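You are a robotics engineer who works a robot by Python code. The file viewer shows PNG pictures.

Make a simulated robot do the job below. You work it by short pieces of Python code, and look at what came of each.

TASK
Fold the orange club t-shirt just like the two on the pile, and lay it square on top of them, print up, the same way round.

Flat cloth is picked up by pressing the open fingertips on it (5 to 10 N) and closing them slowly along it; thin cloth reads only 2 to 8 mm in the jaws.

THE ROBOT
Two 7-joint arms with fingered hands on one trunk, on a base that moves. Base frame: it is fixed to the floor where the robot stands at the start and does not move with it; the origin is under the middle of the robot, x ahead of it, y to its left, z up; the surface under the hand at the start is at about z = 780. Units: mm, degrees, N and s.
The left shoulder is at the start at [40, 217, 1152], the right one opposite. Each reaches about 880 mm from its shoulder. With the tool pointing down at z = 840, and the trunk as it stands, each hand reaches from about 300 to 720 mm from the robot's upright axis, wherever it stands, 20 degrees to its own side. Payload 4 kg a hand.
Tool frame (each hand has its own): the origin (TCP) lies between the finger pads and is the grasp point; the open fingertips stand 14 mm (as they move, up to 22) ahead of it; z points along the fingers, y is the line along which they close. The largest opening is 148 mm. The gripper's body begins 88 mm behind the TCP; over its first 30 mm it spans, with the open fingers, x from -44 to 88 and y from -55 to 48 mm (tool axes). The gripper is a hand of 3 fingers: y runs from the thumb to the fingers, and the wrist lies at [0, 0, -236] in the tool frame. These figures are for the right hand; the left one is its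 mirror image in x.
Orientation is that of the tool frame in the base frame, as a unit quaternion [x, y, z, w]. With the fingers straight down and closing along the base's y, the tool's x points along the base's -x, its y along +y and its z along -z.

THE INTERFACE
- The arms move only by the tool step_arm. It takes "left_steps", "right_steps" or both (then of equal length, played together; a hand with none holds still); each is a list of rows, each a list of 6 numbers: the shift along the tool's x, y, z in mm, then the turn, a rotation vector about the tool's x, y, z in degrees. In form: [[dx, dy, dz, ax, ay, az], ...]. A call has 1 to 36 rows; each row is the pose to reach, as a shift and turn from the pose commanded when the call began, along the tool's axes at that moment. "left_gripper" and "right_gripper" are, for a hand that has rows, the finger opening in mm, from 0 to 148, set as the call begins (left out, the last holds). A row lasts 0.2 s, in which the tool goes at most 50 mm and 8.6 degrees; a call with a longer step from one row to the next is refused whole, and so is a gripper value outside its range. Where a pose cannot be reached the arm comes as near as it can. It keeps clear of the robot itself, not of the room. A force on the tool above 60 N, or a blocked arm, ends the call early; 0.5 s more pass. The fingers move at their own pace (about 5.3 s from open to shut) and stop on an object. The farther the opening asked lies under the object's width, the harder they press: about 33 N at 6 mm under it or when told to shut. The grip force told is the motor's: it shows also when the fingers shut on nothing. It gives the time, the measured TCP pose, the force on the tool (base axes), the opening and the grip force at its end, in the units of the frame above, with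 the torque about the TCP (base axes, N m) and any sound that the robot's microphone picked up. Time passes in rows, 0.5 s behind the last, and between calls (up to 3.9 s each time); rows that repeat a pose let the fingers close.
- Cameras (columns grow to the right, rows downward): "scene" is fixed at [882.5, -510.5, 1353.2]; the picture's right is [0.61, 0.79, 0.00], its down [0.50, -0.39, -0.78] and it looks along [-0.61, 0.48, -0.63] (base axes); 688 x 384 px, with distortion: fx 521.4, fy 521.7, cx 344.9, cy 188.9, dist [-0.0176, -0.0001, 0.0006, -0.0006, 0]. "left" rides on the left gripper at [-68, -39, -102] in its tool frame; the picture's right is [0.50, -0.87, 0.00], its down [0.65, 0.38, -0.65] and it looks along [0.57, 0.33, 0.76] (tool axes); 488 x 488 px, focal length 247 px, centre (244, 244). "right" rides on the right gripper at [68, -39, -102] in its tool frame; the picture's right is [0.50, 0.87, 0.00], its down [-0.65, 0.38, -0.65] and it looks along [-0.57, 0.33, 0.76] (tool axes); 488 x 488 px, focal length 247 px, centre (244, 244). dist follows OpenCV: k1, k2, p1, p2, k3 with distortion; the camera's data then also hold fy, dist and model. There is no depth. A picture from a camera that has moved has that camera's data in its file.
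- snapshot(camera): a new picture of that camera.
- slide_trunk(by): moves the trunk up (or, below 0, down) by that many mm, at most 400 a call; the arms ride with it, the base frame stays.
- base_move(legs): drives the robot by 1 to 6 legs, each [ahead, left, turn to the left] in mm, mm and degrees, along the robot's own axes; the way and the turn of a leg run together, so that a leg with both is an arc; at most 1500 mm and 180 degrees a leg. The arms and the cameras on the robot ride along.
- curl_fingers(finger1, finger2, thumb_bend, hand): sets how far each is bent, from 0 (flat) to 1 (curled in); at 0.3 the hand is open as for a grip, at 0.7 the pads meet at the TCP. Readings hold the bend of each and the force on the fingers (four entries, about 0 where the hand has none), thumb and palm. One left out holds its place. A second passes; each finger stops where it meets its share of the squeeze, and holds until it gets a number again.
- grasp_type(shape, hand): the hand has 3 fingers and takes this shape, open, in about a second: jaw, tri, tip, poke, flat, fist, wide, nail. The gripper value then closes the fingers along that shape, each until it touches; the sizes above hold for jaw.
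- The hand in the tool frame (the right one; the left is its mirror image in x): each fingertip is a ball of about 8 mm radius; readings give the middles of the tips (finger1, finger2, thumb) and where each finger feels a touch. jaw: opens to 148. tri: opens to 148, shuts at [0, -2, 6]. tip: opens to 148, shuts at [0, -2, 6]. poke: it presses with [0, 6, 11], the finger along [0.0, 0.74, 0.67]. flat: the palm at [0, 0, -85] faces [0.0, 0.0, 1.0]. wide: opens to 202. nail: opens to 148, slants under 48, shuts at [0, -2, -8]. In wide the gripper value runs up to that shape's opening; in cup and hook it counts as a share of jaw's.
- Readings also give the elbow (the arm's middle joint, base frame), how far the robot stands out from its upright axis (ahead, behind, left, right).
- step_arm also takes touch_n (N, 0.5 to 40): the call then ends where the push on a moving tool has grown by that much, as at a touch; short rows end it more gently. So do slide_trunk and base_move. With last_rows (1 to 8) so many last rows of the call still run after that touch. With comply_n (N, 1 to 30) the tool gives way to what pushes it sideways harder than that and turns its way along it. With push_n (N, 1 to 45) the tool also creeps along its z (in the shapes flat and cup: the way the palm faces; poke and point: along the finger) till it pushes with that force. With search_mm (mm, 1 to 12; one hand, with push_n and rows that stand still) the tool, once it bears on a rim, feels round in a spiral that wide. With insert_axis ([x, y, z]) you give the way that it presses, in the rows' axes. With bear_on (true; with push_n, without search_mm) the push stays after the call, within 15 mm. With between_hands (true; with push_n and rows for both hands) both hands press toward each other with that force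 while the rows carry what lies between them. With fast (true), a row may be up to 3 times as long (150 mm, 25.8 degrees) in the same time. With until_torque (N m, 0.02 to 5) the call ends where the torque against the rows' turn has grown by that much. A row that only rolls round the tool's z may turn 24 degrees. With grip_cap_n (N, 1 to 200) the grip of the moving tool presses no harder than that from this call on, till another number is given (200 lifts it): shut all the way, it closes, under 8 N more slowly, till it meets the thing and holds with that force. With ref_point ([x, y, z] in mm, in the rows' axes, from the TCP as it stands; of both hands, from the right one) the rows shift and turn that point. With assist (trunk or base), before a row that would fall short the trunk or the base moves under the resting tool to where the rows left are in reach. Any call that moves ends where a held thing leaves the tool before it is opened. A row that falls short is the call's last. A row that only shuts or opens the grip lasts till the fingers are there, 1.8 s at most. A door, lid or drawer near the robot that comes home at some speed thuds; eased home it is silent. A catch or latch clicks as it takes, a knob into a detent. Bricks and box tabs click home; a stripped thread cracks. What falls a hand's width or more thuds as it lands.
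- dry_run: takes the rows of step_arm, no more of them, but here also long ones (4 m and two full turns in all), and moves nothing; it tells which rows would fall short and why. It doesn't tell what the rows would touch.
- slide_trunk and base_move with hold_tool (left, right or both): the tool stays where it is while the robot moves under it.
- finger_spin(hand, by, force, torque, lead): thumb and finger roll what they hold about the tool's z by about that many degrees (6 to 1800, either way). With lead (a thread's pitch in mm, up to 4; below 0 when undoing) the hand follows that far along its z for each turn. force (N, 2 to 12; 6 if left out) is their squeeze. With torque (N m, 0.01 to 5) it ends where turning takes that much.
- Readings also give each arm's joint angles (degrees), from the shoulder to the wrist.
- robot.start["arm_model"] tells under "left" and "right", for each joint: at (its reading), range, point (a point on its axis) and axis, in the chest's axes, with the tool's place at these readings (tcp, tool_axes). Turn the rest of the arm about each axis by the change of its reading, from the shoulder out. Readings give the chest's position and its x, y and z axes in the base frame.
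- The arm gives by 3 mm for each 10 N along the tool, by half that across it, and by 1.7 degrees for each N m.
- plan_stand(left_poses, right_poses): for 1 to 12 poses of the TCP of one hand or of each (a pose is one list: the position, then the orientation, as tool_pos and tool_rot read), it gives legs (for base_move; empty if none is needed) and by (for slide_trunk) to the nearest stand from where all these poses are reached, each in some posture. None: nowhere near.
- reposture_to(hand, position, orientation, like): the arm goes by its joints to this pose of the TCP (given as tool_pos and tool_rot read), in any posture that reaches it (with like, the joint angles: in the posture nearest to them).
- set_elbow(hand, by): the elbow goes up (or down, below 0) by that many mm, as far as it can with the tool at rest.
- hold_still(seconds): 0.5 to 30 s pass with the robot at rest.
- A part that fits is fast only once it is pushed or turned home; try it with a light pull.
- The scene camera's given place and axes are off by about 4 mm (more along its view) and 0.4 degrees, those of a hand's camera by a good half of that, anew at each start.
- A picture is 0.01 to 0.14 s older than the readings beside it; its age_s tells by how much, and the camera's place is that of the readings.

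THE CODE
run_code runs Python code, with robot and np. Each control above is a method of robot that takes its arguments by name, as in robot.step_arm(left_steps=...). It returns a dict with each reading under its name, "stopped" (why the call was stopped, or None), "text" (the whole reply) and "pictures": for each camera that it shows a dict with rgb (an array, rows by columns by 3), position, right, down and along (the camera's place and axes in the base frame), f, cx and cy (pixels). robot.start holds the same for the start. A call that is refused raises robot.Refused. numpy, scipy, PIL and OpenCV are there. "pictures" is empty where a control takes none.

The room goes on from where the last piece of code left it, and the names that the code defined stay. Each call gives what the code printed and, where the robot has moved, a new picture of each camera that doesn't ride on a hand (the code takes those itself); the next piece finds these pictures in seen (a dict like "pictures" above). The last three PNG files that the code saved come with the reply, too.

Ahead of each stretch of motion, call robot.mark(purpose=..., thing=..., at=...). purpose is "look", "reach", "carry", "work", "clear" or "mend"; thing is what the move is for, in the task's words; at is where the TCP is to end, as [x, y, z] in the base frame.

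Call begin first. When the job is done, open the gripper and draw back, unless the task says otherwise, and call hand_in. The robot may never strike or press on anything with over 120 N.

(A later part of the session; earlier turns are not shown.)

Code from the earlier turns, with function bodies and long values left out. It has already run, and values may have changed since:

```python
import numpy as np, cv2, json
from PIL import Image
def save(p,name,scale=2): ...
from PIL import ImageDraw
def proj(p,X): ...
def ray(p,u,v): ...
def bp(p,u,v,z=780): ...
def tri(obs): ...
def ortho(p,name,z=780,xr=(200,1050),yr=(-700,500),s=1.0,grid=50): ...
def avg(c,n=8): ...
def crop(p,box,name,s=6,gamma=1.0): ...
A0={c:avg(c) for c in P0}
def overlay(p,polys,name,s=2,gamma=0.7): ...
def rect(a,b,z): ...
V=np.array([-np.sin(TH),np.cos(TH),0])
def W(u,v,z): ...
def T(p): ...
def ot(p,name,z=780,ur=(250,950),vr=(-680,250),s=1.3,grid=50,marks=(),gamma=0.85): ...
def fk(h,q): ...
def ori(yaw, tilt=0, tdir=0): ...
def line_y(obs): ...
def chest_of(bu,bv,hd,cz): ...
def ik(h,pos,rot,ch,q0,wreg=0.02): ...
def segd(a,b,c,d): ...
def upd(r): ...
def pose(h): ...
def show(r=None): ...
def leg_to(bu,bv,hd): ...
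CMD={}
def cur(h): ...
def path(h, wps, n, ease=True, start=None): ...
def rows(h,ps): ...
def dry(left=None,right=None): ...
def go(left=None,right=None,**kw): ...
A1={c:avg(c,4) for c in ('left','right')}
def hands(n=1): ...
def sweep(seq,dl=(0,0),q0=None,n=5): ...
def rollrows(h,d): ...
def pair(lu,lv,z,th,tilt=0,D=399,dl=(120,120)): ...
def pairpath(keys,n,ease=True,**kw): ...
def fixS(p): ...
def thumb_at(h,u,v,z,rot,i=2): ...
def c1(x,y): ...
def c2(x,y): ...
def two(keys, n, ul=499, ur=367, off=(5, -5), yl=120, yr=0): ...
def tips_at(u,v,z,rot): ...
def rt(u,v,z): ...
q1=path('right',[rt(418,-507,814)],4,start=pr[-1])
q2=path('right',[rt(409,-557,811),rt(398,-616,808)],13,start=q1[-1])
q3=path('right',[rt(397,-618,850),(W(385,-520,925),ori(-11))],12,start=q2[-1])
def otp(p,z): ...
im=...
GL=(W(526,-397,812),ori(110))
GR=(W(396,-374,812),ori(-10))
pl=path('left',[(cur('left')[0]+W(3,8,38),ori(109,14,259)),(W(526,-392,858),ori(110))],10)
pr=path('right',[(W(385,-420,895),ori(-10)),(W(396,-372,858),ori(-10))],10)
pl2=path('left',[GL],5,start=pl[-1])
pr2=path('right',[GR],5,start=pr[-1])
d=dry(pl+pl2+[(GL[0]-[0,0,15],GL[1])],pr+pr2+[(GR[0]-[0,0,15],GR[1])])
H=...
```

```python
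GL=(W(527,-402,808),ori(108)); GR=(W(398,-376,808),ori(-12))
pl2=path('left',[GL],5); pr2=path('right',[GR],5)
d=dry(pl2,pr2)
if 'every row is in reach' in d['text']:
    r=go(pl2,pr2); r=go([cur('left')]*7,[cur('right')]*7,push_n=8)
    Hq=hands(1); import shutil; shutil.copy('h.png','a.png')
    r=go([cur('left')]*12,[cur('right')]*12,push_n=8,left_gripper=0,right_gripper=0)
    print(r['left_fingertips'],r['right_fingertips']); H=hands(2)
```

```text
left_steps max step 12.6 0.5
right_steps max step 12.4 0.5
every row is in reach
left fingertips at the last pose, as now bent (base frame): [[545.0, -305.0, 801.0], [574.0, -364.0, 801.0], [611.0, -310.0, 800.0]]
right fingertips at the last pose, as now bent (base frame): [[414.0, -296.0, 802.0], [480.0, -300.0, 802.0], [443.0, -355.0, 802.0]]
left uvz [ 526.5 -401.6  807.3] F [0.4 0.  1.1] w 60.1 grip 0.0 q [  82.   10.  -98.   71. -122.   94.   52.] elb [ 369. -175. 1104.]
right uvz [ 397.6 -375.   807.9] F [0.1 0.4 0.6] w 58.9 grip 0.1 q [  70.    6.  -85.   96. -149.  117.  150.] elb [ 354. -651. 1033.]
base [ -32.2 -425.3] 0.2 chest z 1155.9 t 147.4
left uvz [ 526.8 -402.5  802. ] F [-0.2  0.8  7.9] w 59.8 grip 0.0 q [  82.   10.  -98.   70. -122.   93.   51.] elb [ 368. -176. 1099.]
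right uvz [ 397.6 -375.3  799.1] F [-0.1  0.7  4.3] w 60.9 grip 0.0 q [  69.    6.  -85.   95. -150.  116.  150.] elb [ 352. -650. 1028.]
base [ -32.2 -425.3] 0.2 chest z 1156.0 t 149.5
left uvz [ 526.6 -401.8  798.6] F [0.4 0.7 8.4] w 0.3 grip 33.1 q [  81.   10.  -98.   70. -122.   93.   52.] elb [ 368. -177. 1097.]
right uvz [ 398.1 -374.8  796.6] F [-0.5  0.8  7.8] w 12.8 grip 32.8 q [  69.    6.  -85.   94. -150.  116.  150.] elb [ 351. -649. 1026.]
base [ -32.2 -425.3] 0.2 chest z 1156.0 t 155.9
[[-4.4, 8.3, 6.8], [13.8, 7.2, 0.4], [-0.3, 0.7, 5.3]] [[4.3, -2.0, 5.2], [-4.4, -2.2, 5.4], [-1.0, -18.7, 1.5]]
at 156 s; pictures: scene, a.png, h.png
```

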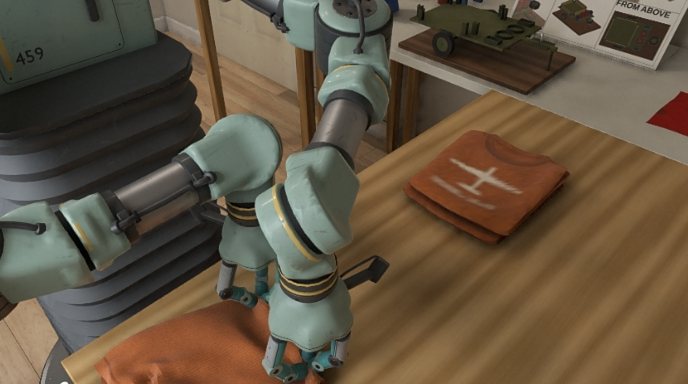

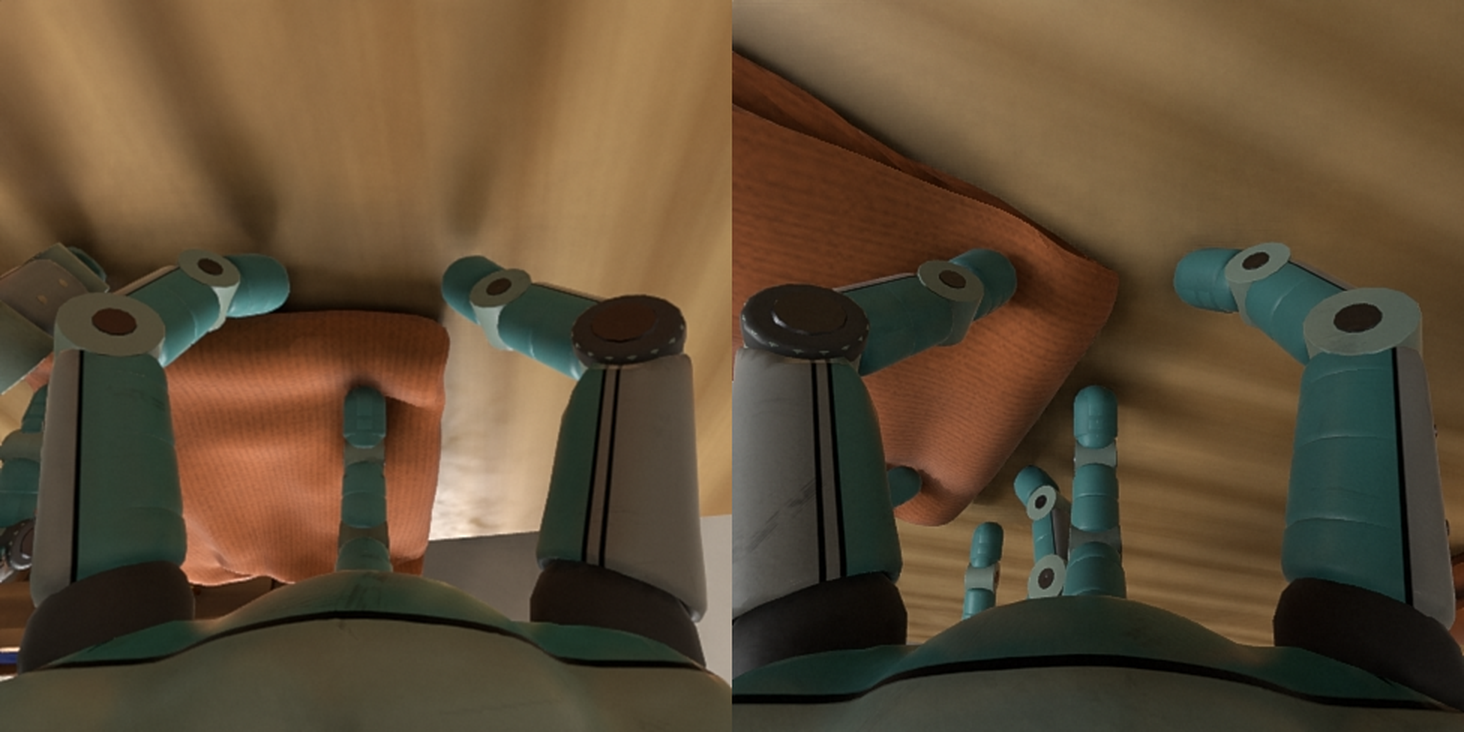

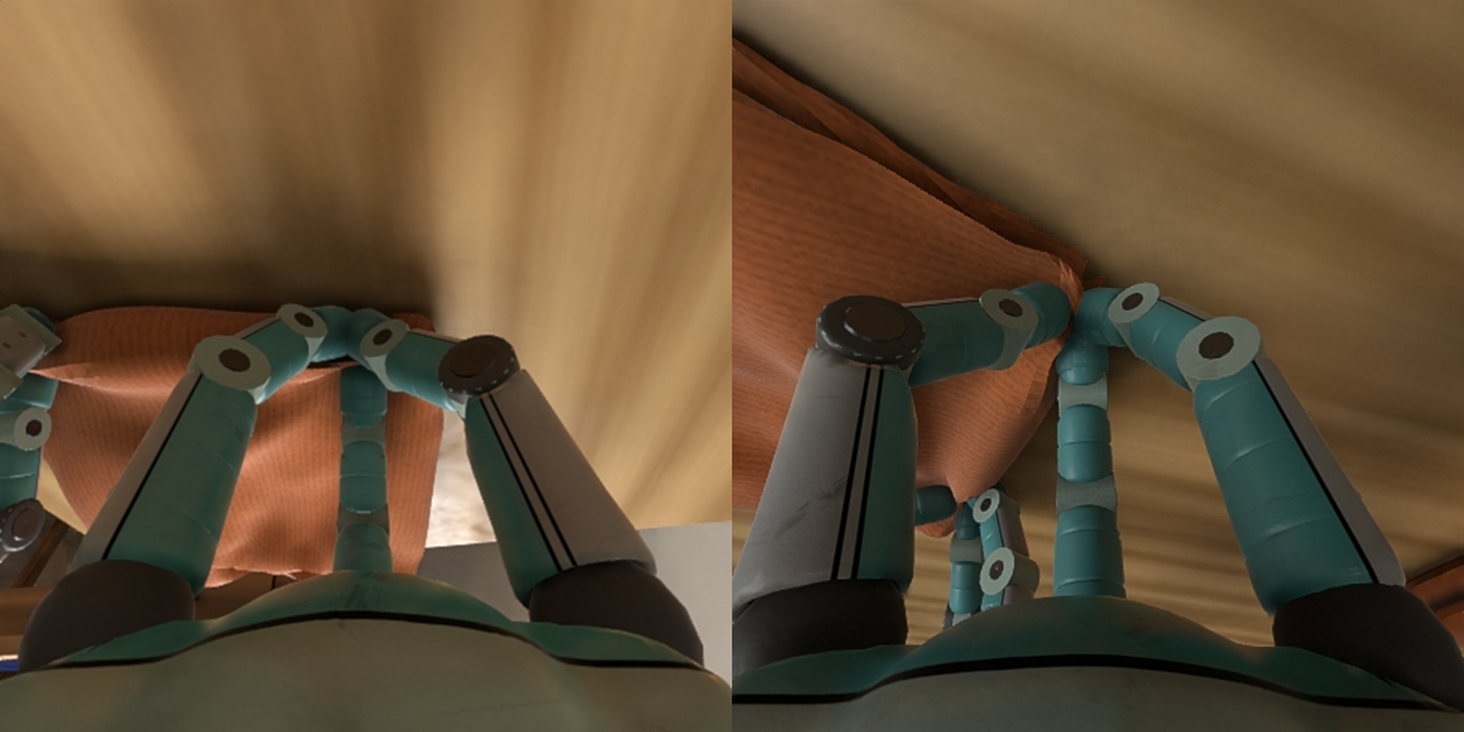

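```python
def pk(uc,vc,z,a,tilt=0,tdir=90,D=131.3):
    e=np.array([np.cos(np.radians(a)),np.sin(np.radians(a))])*D/2
    return (W(uc+e[0],vc+e[1],z),ori(120+a,tilt,tdir)),(W(uc-e[0],vc-e[1],z),ori(a,tilt,tdir))
def pkpath(keys,n,**kw):
    ps=[pk(*k,**kw) for k in keys]
    return path('left',[p[0] for p in ps],n),path('right',[p[1] for p in ps],n)
pl,pr=pkpath([(461,-380,850,-11),(455,-335,960,-5),(447,-262,1105,1)],20)
d=dry(pl,pr)
robot.mark(purpose='carry',thing='folded orange t-shirt',at=list(W(414,-55,835)))
if 'every row is in reach' in d['text']:
    r=go(pl[:9],pr[:9]); H=hands(2)
```

```text
left_steps max step 21.0 1.0
right_steps max step 20.3 1.0
every row is in reach
left fingertips at the last pose, as now bent (base frame): [[535.0, -192.0, 1095.0], [547.0, -205.0, 1102.0], [544.0, -190.0, 1097.0]]
right fingertips at the last pose, as now bent (base frame): [[411.0, -214.0, 1098.0], [419.0, -213.0, 1096.0], [418.0, -229.0, 1100.0]]
left uvz [ 521.5 -353.6  933.9] F [ 0.3  0.1 -0.9] w 0.3 grip 33.1 q [  96.   18.  -96.   82. -117.  105.   53.] elb [ 363. -122. 1188.]
right uvz [ 391.6 -340.7  932.7] F [-0.1 -0.1 -0.3] w 12.4 grip 33.2 q [  84.    1.  -80.   95. -140.  125.  146.] elb [ 373. -617. 1122.]
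base [ -32.2 -425.3] 0.2 chest z 1155.9 t 163.1
at 163 s; pictures: scene, h.png
```

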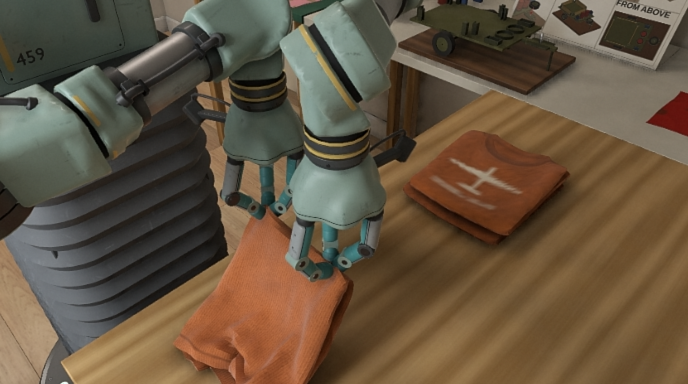

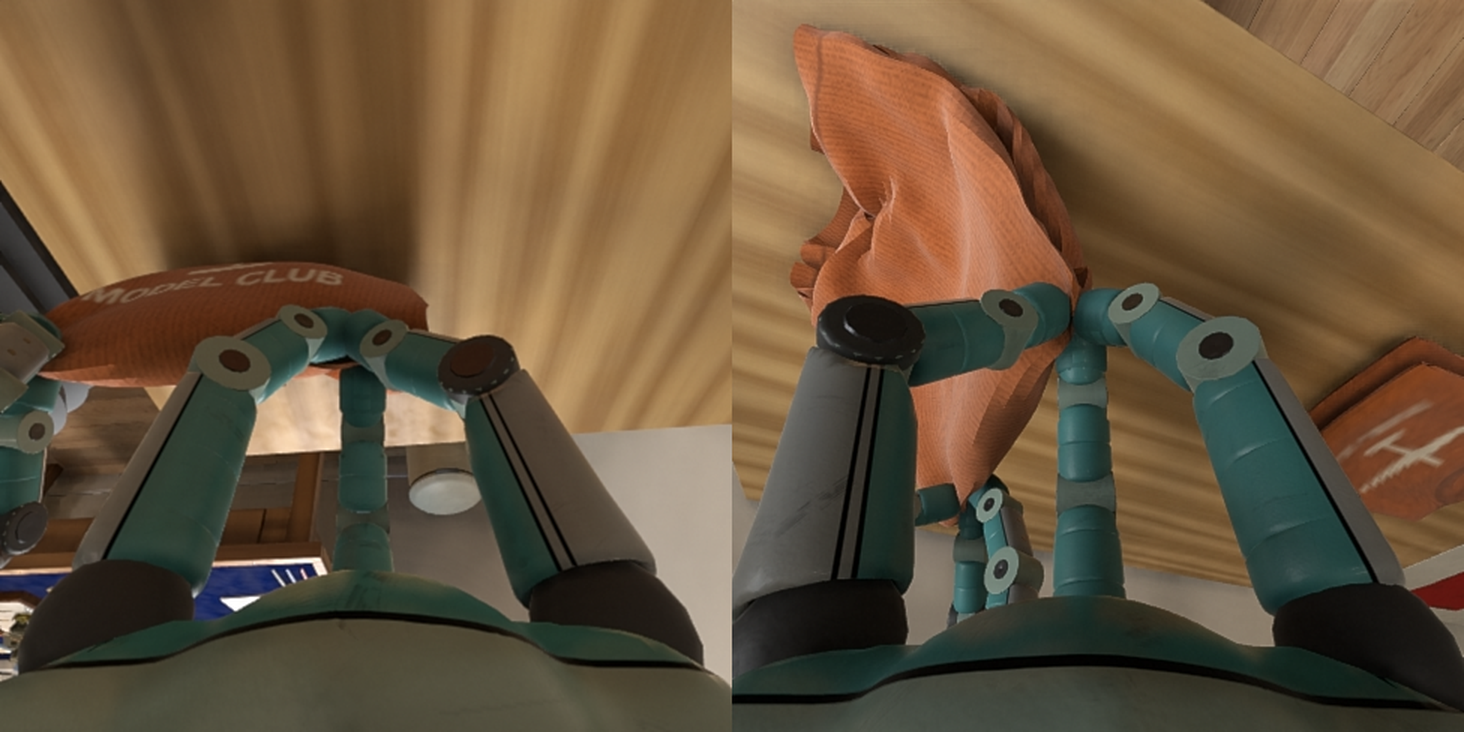

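```python
r=go(pl[9:],pr[9:]); H=hands(3); S2=fixS(avg('scene',4)); crop(S2,(230,60,480,330),'a.png',4,0.7)
```

```text
left uvz [ 513.3 -261.7 1101.8] F [ 0.1 -0.2 -1.2] w 0.1 grip 33.0 q [ 115.   27.  -98.   80. -110.  120.   42.] elb [ 316.  -66. 1295.]
right uvz [ 382.3 -265.6 1102.4] F [ 0.1  0.2 -0.7] w 12.4 grip 32.9 q [ 106.  -12.  -75.   73. -127.  132.  130.] elb [ 344. -535. 1261.]
base [ -32.2 -425.3] 0.2 chest z 1155.9 t 169.9
at 171 s; pictures: scene, h.png, a.png
```

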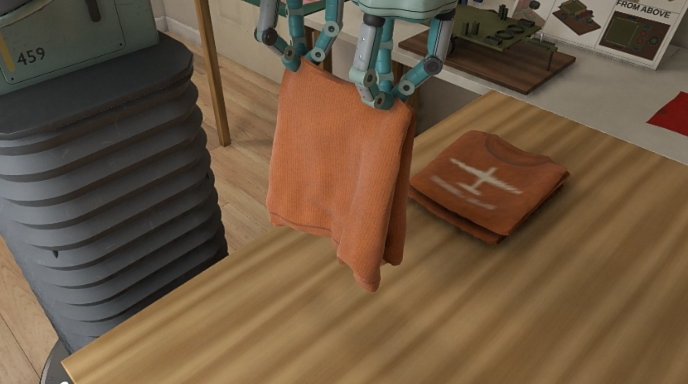

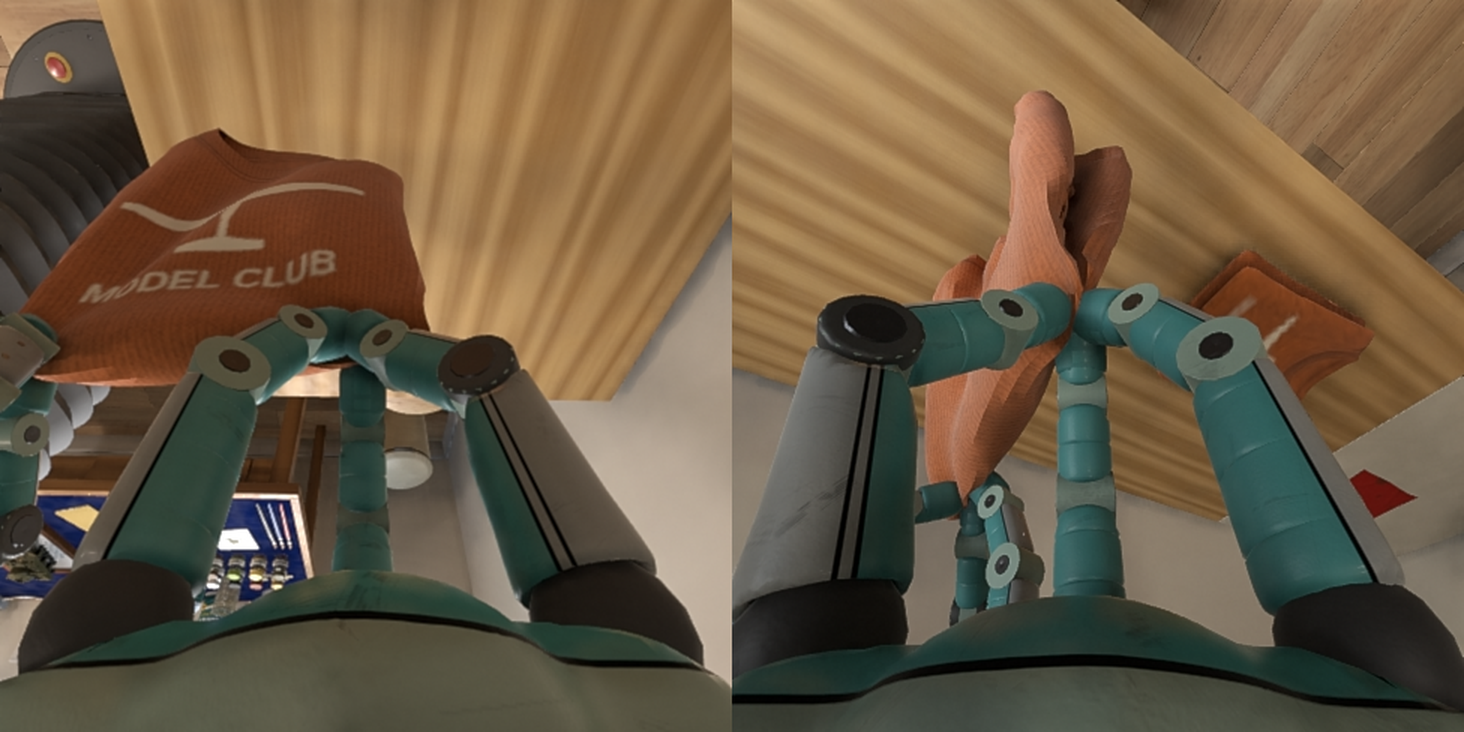

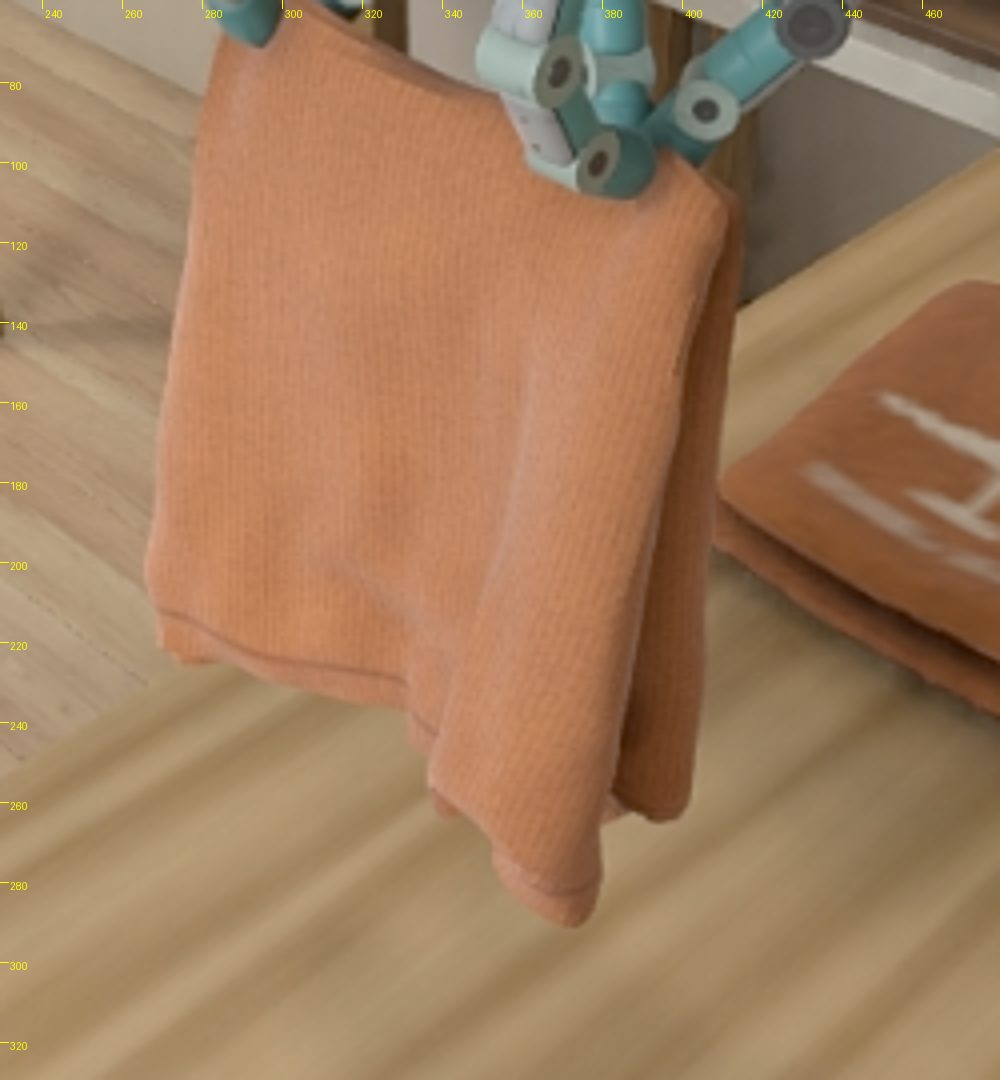

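```python
def onv(p,u,v,vv):
    d=ray(p,u,v); o=np.array(p['position']); return T(o+d*(vv-o@V)/(d@V))
for nm,a in [('hem far',(372,291)),('shoulder far',(396,264)),('hem near',(274,225)),('top far',(412,110))]:
    print(nm,[onv(S2,*a,vv) for vv in(-300,-280,-255)])
Lf=H['left']
for nm,a in [('text',(222/1.5,278/1.5)),('collar near',(218/1.5,130/1.5)),('M',(82/1.5,295/1.5)),('B',(335/1.5,263/1.5))]:
    print(nm,[onv(Lf,*a,vv) for vv in(-265,-255,-245)])
crop(Lf,(10,70,300,270),'a.png',4,0.6)
```

```text
hem far [array([ 522.7, -300. ,  846.1]), array([ 506., -280.,  815.]), array([ 485.2, -255. ,  776.1])]
shoulder far [array([ 555.5, -300. ,  920. ]), array([ 540.9, -280. ,  893.4]), array([ 522.6, -255. ,  860.2])]
hem near [array([ 331.1, -300. ,  832.9]), array([ 302.7, -280. ,  801. ]), array([ 267.2, -255. ,  761.1])]
top far [array([ 557.8, -300. , 1118.7]), array([ 543.4, -280. , 1104.3]), array([ 525.2, -255. , 1086.3])]
text [array([ 447.1, -265. , 1050.4]), array([ 455.1, -255. , 1069.4]), array([ 463.1, -245. , 1088.3])]
collar near [array([ 329.8, -265. ,  673.8]), array([ 352.3, -255. ,  739.3]), array([ 374.8, -245. ,  804.8])]
M [array([ 393.9, -265. , 1067.6]), array([ 408.5, -255. , 1084.4]), array([ 423.1, -245. , 1101.2])]
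B [array([ 497.2, -265. , 1032.9]), array([ 499., -255., 1054.]), array([ 500.8, -245. , 1075.1])]
at 171 s; pictures: a.png
```

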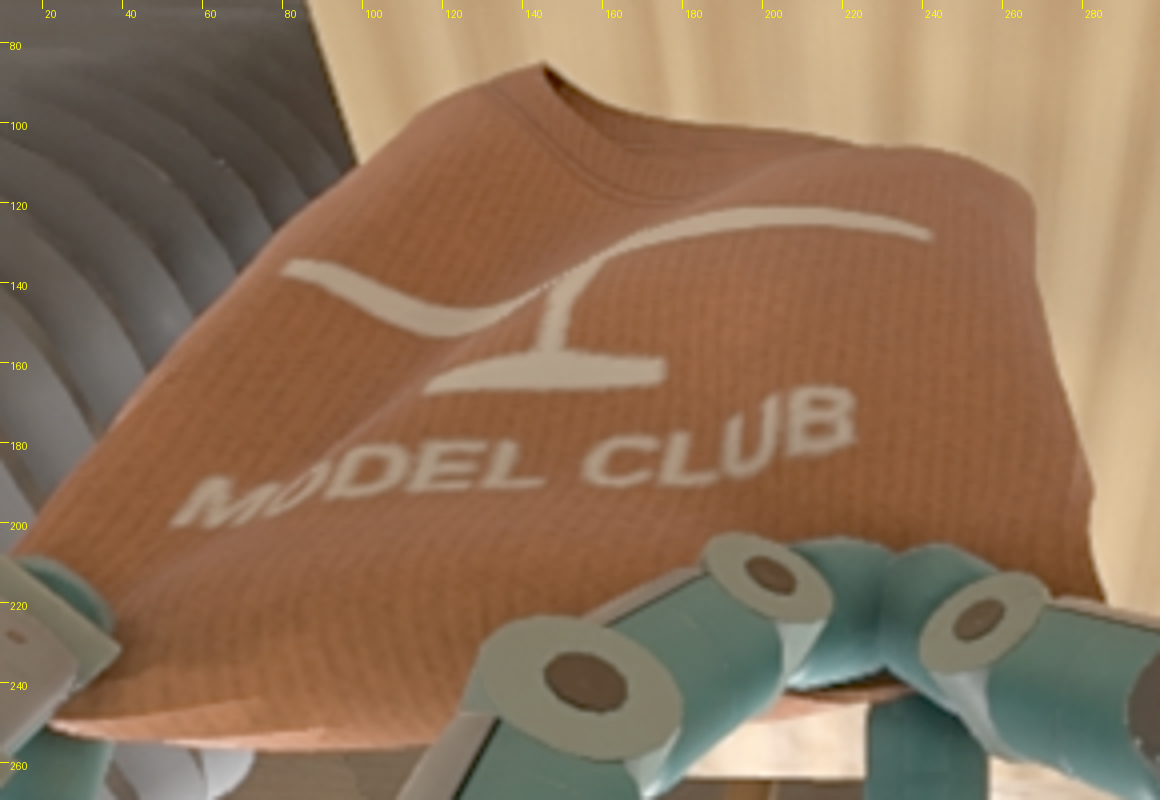

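```python
robot.mark(purpose='carry',thing='folded orange t-shirt',at=list(W(414,220,1102)))
r=upd(robot.base_move(legs=[leg_to(2,60,0.2)])); CMD.clear(); show(r)
H=hands(3); S2=fixS(avg('scene',4)); crop(S2,(390,0,660,260),'a.png',4,0.7)
```

```text
left uvz [ 546.3  230.2 1101.1] F [-0.3  0.  -0.4] w 0.3 grip 32.3 q [ 115.   28.  -98.   80. -110.  120.   42.] elb [ 349.  424. 1295.]
right uvz [ 415.3  226.6 1102.2] F [-0.4 -0.   0. ] w 12.4 grip 33.2 q [ 106.  -12.  -75.   73. -127.  133.  129.] elb [ 377.  -43. 1262.]
base [-0.1 64.5] 0.3 chest z 1155.9 t 174.2
at 175 s; pictures: scene, h.png, a.png
```

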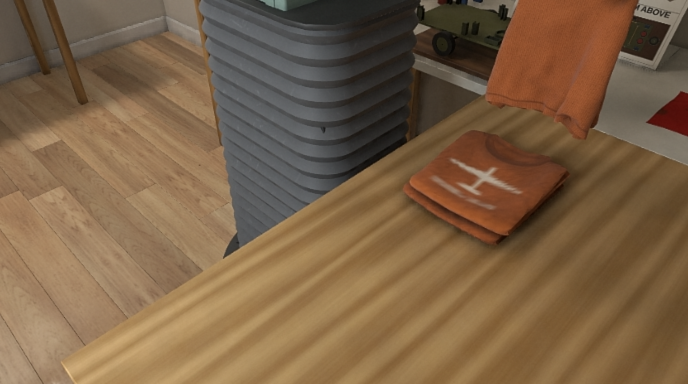

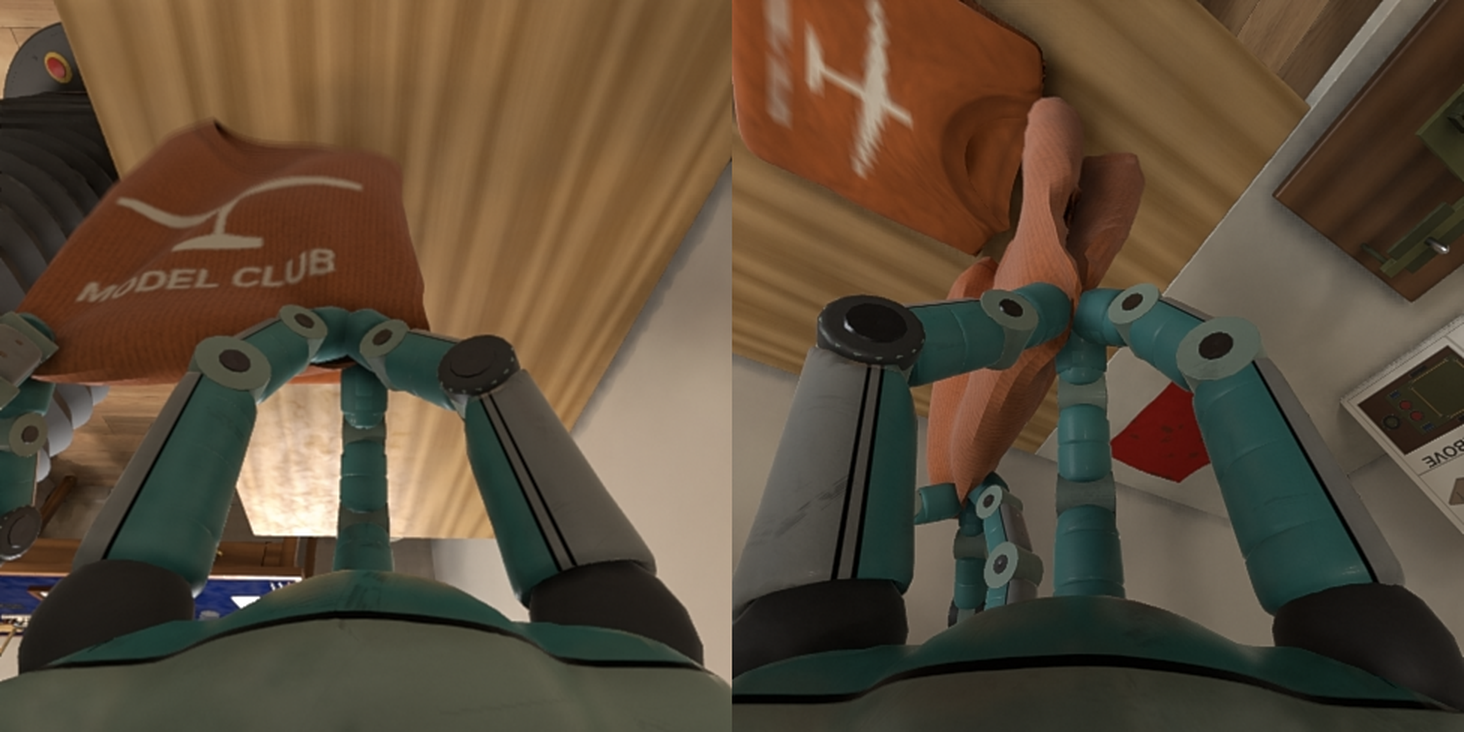

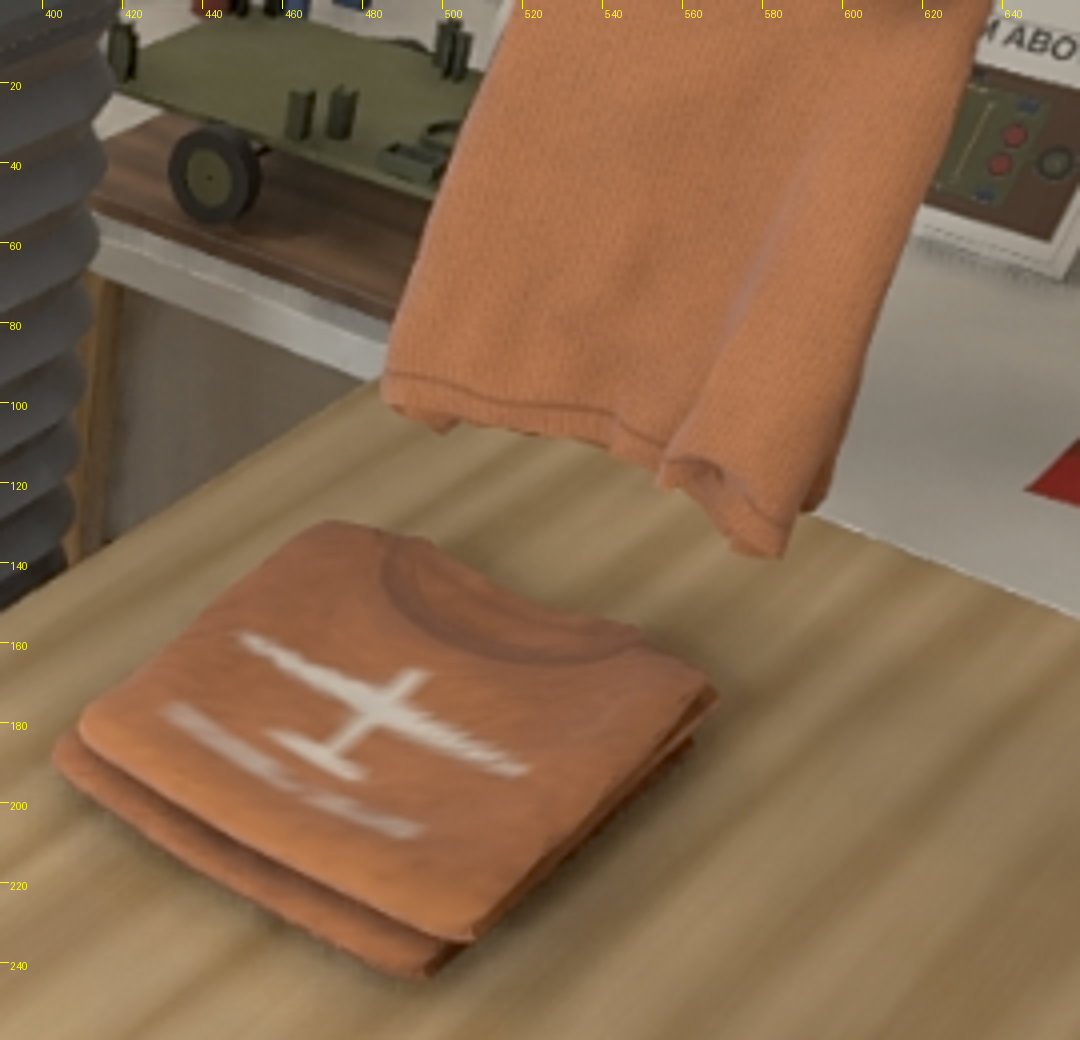

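```python
Sa=dict(S2); Sa['position']=np.array(S2['position'])+W(33,492,0)
for nm,a,b in [('hem far',(372,291),(582,138.5)),('hem near',(269,220),(486,100)),('sh far',(398,263),(594,126))]:
    X,e=tri([(Sa,*a),(S2,*b)]); print(nm,T(X),e)
keys=[(480,222,1068,1.5),(479,190,1052,1.5),(479,130,1015,1.5),(480,50,935,1.5),(481,-15,868,1.5),(481,-45,845,1.5)]
pl,pr=pkpath(keys,24); d=dry(pl,pr)
```

```text
hem far [567.4 178.4 866.9] [array([0.2, 0.3]), array([-0.2, -0.2])]
hem near [383.8 170.7 869.9] [array([-0.1, -0.3]), array([0.1, 0.2])]
sh far [562.5 234.3 866.3] [array([1.1, 1.6]), array([-0.9, -1.1])]
left_steps max step 20.2 0.1
right_steps max step 20.3 0.2
every row is in reach
left fingertips at the last pose, as now bent (base frame): [[539.0, 28.0, 838.0], [550.0, 16.0, 846.0], [547.0, 31.0, 840.0]]
right fingertips at the last pose, as now bent (base frame): [[415.0, 6.0, 841.0], [424.0, 7.0, 839.0], [421.0, -8.0, 843.0]]
at 176 s; pictures: scene
```

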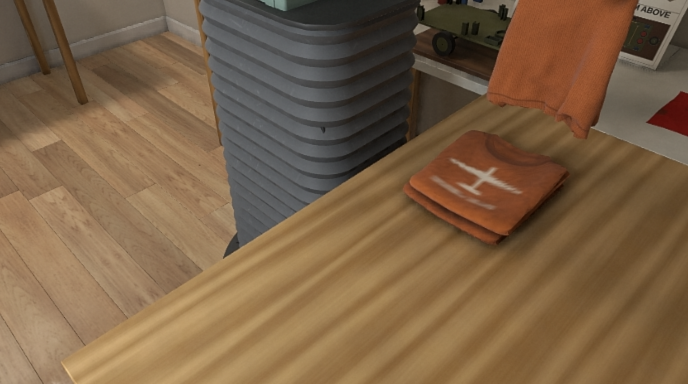

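```python
keys=[(481,238,1065,1.5),(481,234,1032,1.5),(481,200,1022,1.5),(481,135,998,1.5)]
pl,pr=pkpath(keys,14); d=dry(pl,pr)
robot.mark(purpose='carry',thing='folded orange t-shirt',at=list(W(415,-55,835)))
if 'every row is in reach' in d['text']:
    r=go(pl,pr); H=hands(3); S2=fixS(avg('scene',4)); crop(S2,(390,0,660,260),'a.png',4,0.7)
```

```text
left_steps max step 18.7 0.1
right_steps max step 18.9 0.2
every row is in reach
left fingertips at the last pose, as now bent (base frame): [[514.0, 206.0, 991.0], [525.0, 194.0, 999.0], [522.0, 209.0, 993.0]]
right fingertips at the last pose, as now bent (base frame): [[390.0, 184.0, 994.0], [399.0, 185.0, 992.0], [396.0, 170.0, 996.0]]
left uvz [546.9 135.1 998.1] F [-0.1  0.6 -0.6] w 0.3 grip 32.8 q [ 102.   18.  -95.   82. -114.  110.   59.] elb [ 389.  368. 1230.]
right uvz [415.4 131.6 997.8] F [0.2 0.4 0.2] w 12.4 grip 32.6 q [  92.    3.  -78.   98. -131.  127.  140.] elb [ 409. -143. 1178.]
base [-0.1 64.5] 0.3 chest z 1155.9 t 179.6
at 180 s; pictures: scene, h.png, a.png
```

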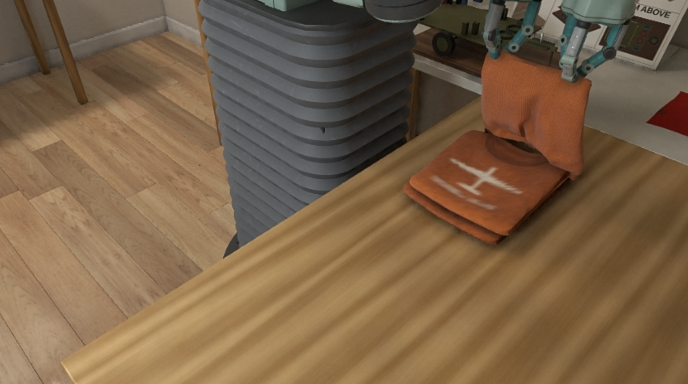

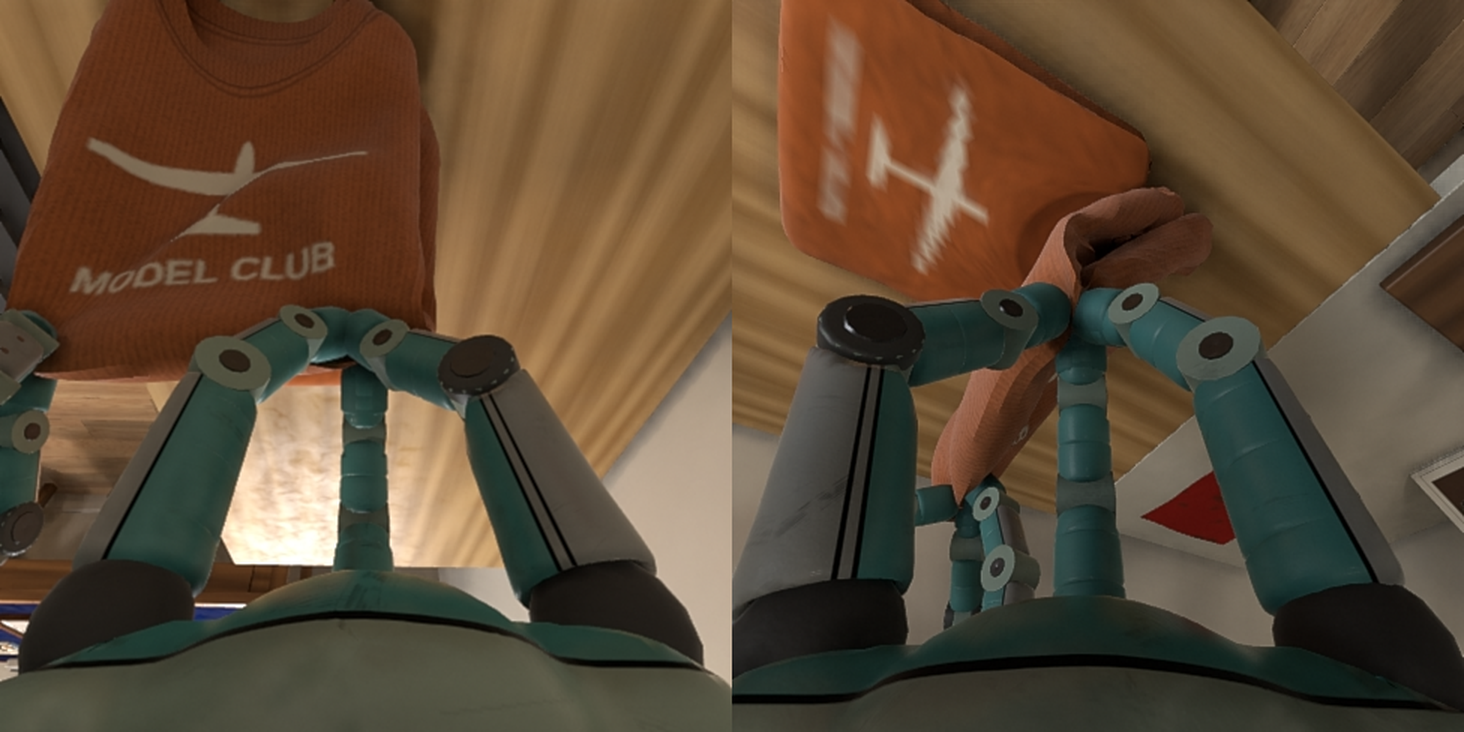

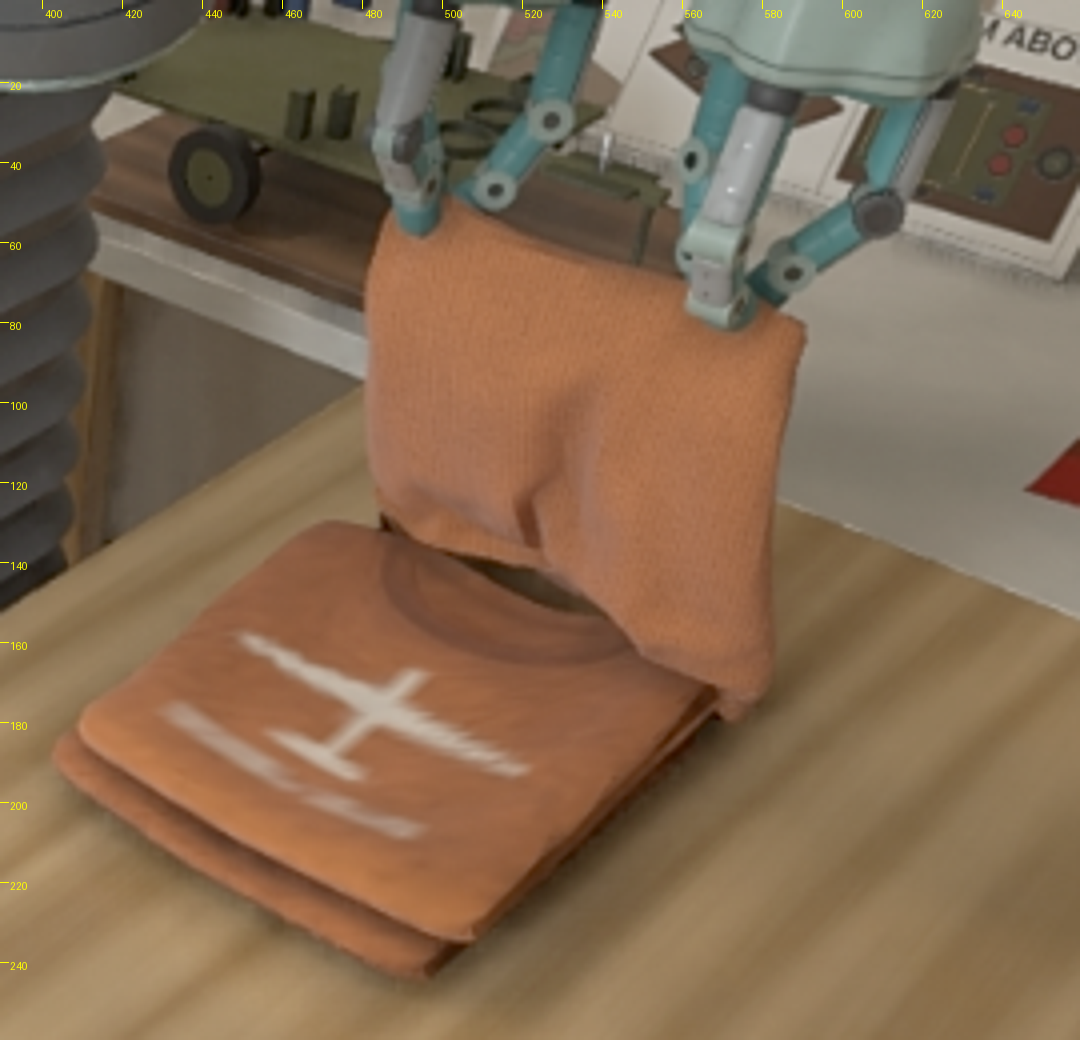

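```python
keys=[(481,90,988,1.5),(481,40,958,1.5),(481,5,918,1.5)]
pl,pr=pkpath(keys,11); d=dry(pl,pr)
if 'every row is in reach' in d['text']:
    r=go(pl,pr); H=hands(3); S2=fixS(avg('scene',4)); crop(S2,(390,40,660,260),'a.png',4,0.7)
```

```text
left_steps max step 18.3 0.0
right_steps max step 18.3 0.0
every row is in reach
left fingertips at the last pose, as now bent (base frame): [[532.0, 78.0, 911.0], [543.0, 66.0, 919.0], [540.0, 80.0, 913.0]]
right fingertips at the last pose, as now bent (base frame): [[408.0, 56.0, 914.0], [417.0, 56.0, 912.0], [414.0, 41.0, 916.0]]
left uvz [546.6   6.2 917.6] F [ 0.2  0.5 -0.3] w 0.3 grip 33.3 q [  93.   -0.  -96.   68. -117.  103.   67.] elb [ 405.  252. 1176.]
right uvz [415.4   2.1 918.1] F [0.  0.3 0.5] w 12.4 grip 33.2 q [  82.   24.  -80.  116. -137.  123.  137.] elb [ 386. -273. 1116.]
base [-0.1 64.5] 0.3 chest z 1159.5 t 183.1
at 183 s; pictures: scene, h.png, a.png
```

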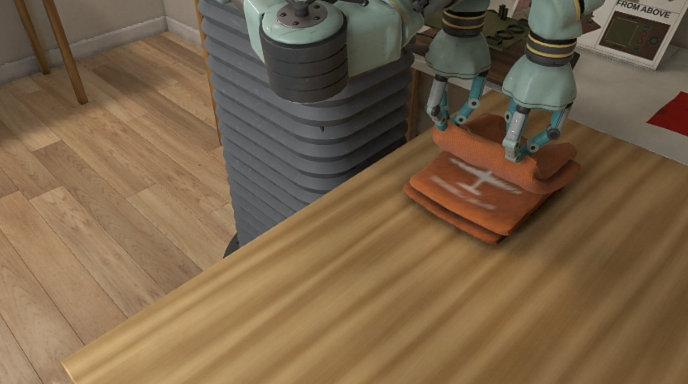

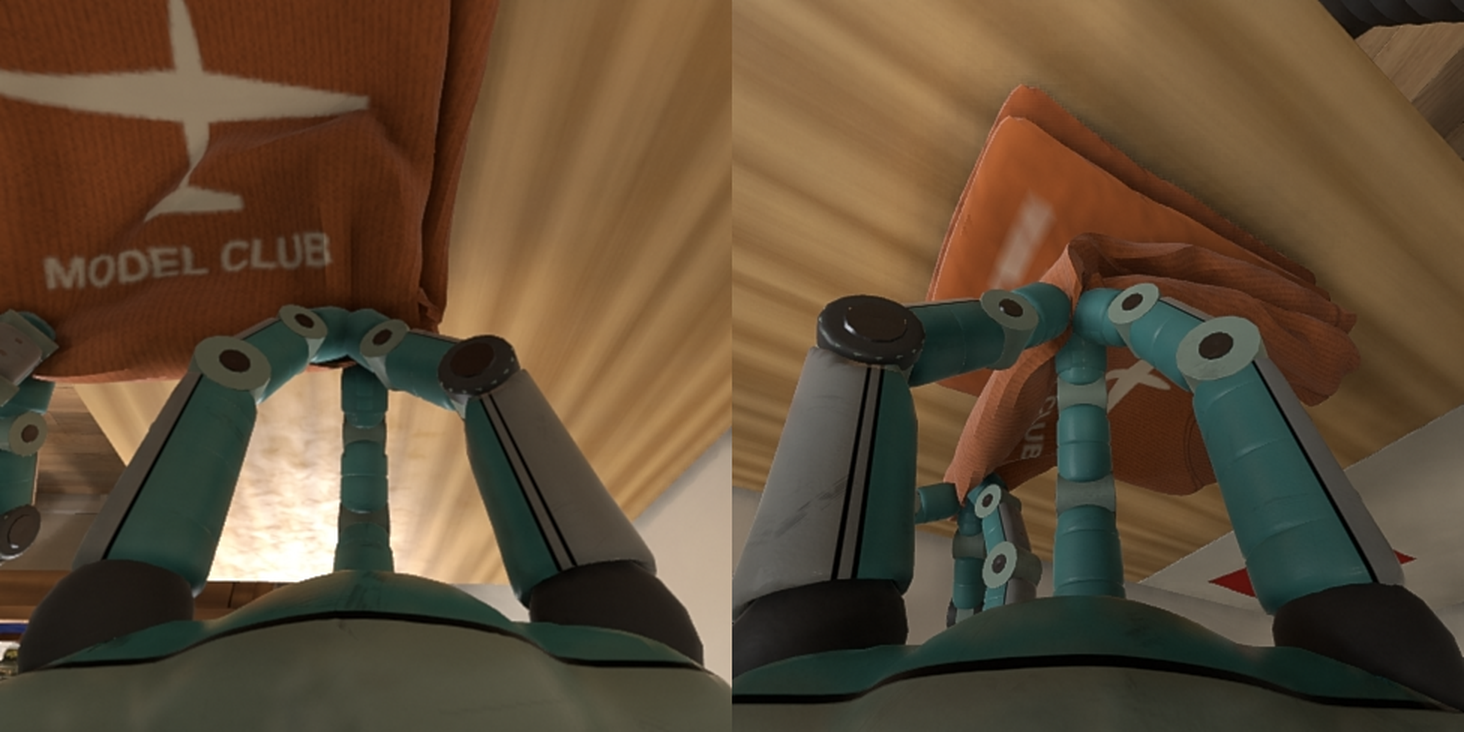

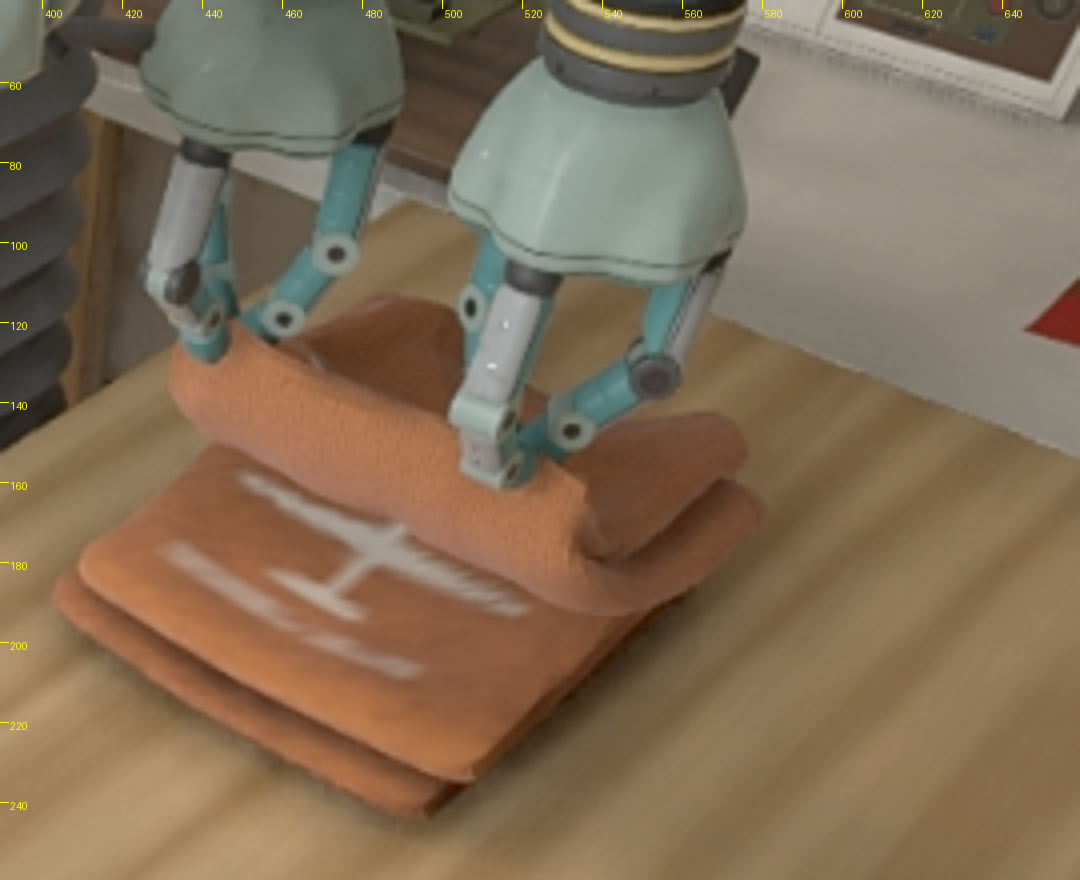

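```python
keys=[(481,-22,882,1.5),(481,-42,852,1.5)]
pl,pr=pkpath(keys,7); d=dry(pl,pr)
if 'every row is in reach' in d['text']:
    r=go(pl,pr); H=hands(3); S2=fixS(avg('scene',4)); crop(S2,(390,60,620,260),'a.png',5,0.7)
    def ov(p,z):
        I=ot(p,None,z=z,ur=(340,610),vr=(-100,220),s=2,grid=20); D=ImageDraw.Draw(I)
        P=[(387,-58),(478,-66),(575,-58),(574,160),(524,178),(470,168),(415,177),(375,158),(387,-58)]
        D.line([((220-v)*2,(610-u)*2) for u,v in P],fill=(0,255,0)); return np.array(I)
    Image.fromarray(np.vstack([np.hstack([ov(H['left'],832),ov(H['right'],825)]),np.hstack([ov(S2,832),ov(S2,818)])])).save('b.png')
```

```text
left_steps max step 14.4 0.0
right_steps max step 14.4 0.0
every row is in reach
left fingertips at the last pose, as now bent (base frame): [[538.0, 31.0, 845.0], [549.0, 19.0, 853.0], [546.0, 33.0, 847.0]]
right fingertips at the last pose, as now bent (base frame): [[414.0, 9.0, 848.0], [423.0, 10.0, 846.0], [421.0, -5.0, 850.0]]
left uvz [546.7 -40.5 852.4] F [0.1 1.  1.4] w 0.3 grip 32.9 q [  86.   -9.  -98.   56. -119.   98.   66.] elb [ 397.  196. 1131.]
right uvz [415.5 -44.4 852.1] F [-0.   1.2  0.7] w 12.4 grip 33.1 q [  74.   32.  -84.  118. -142.  116.  135.] elb [ 359. -317. 1076.]
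base [-0.1 64.5] 0.3 chest z 1159.6 t 185.1
at 185 s; pictures: scene, h.png, a.png, b.png
```

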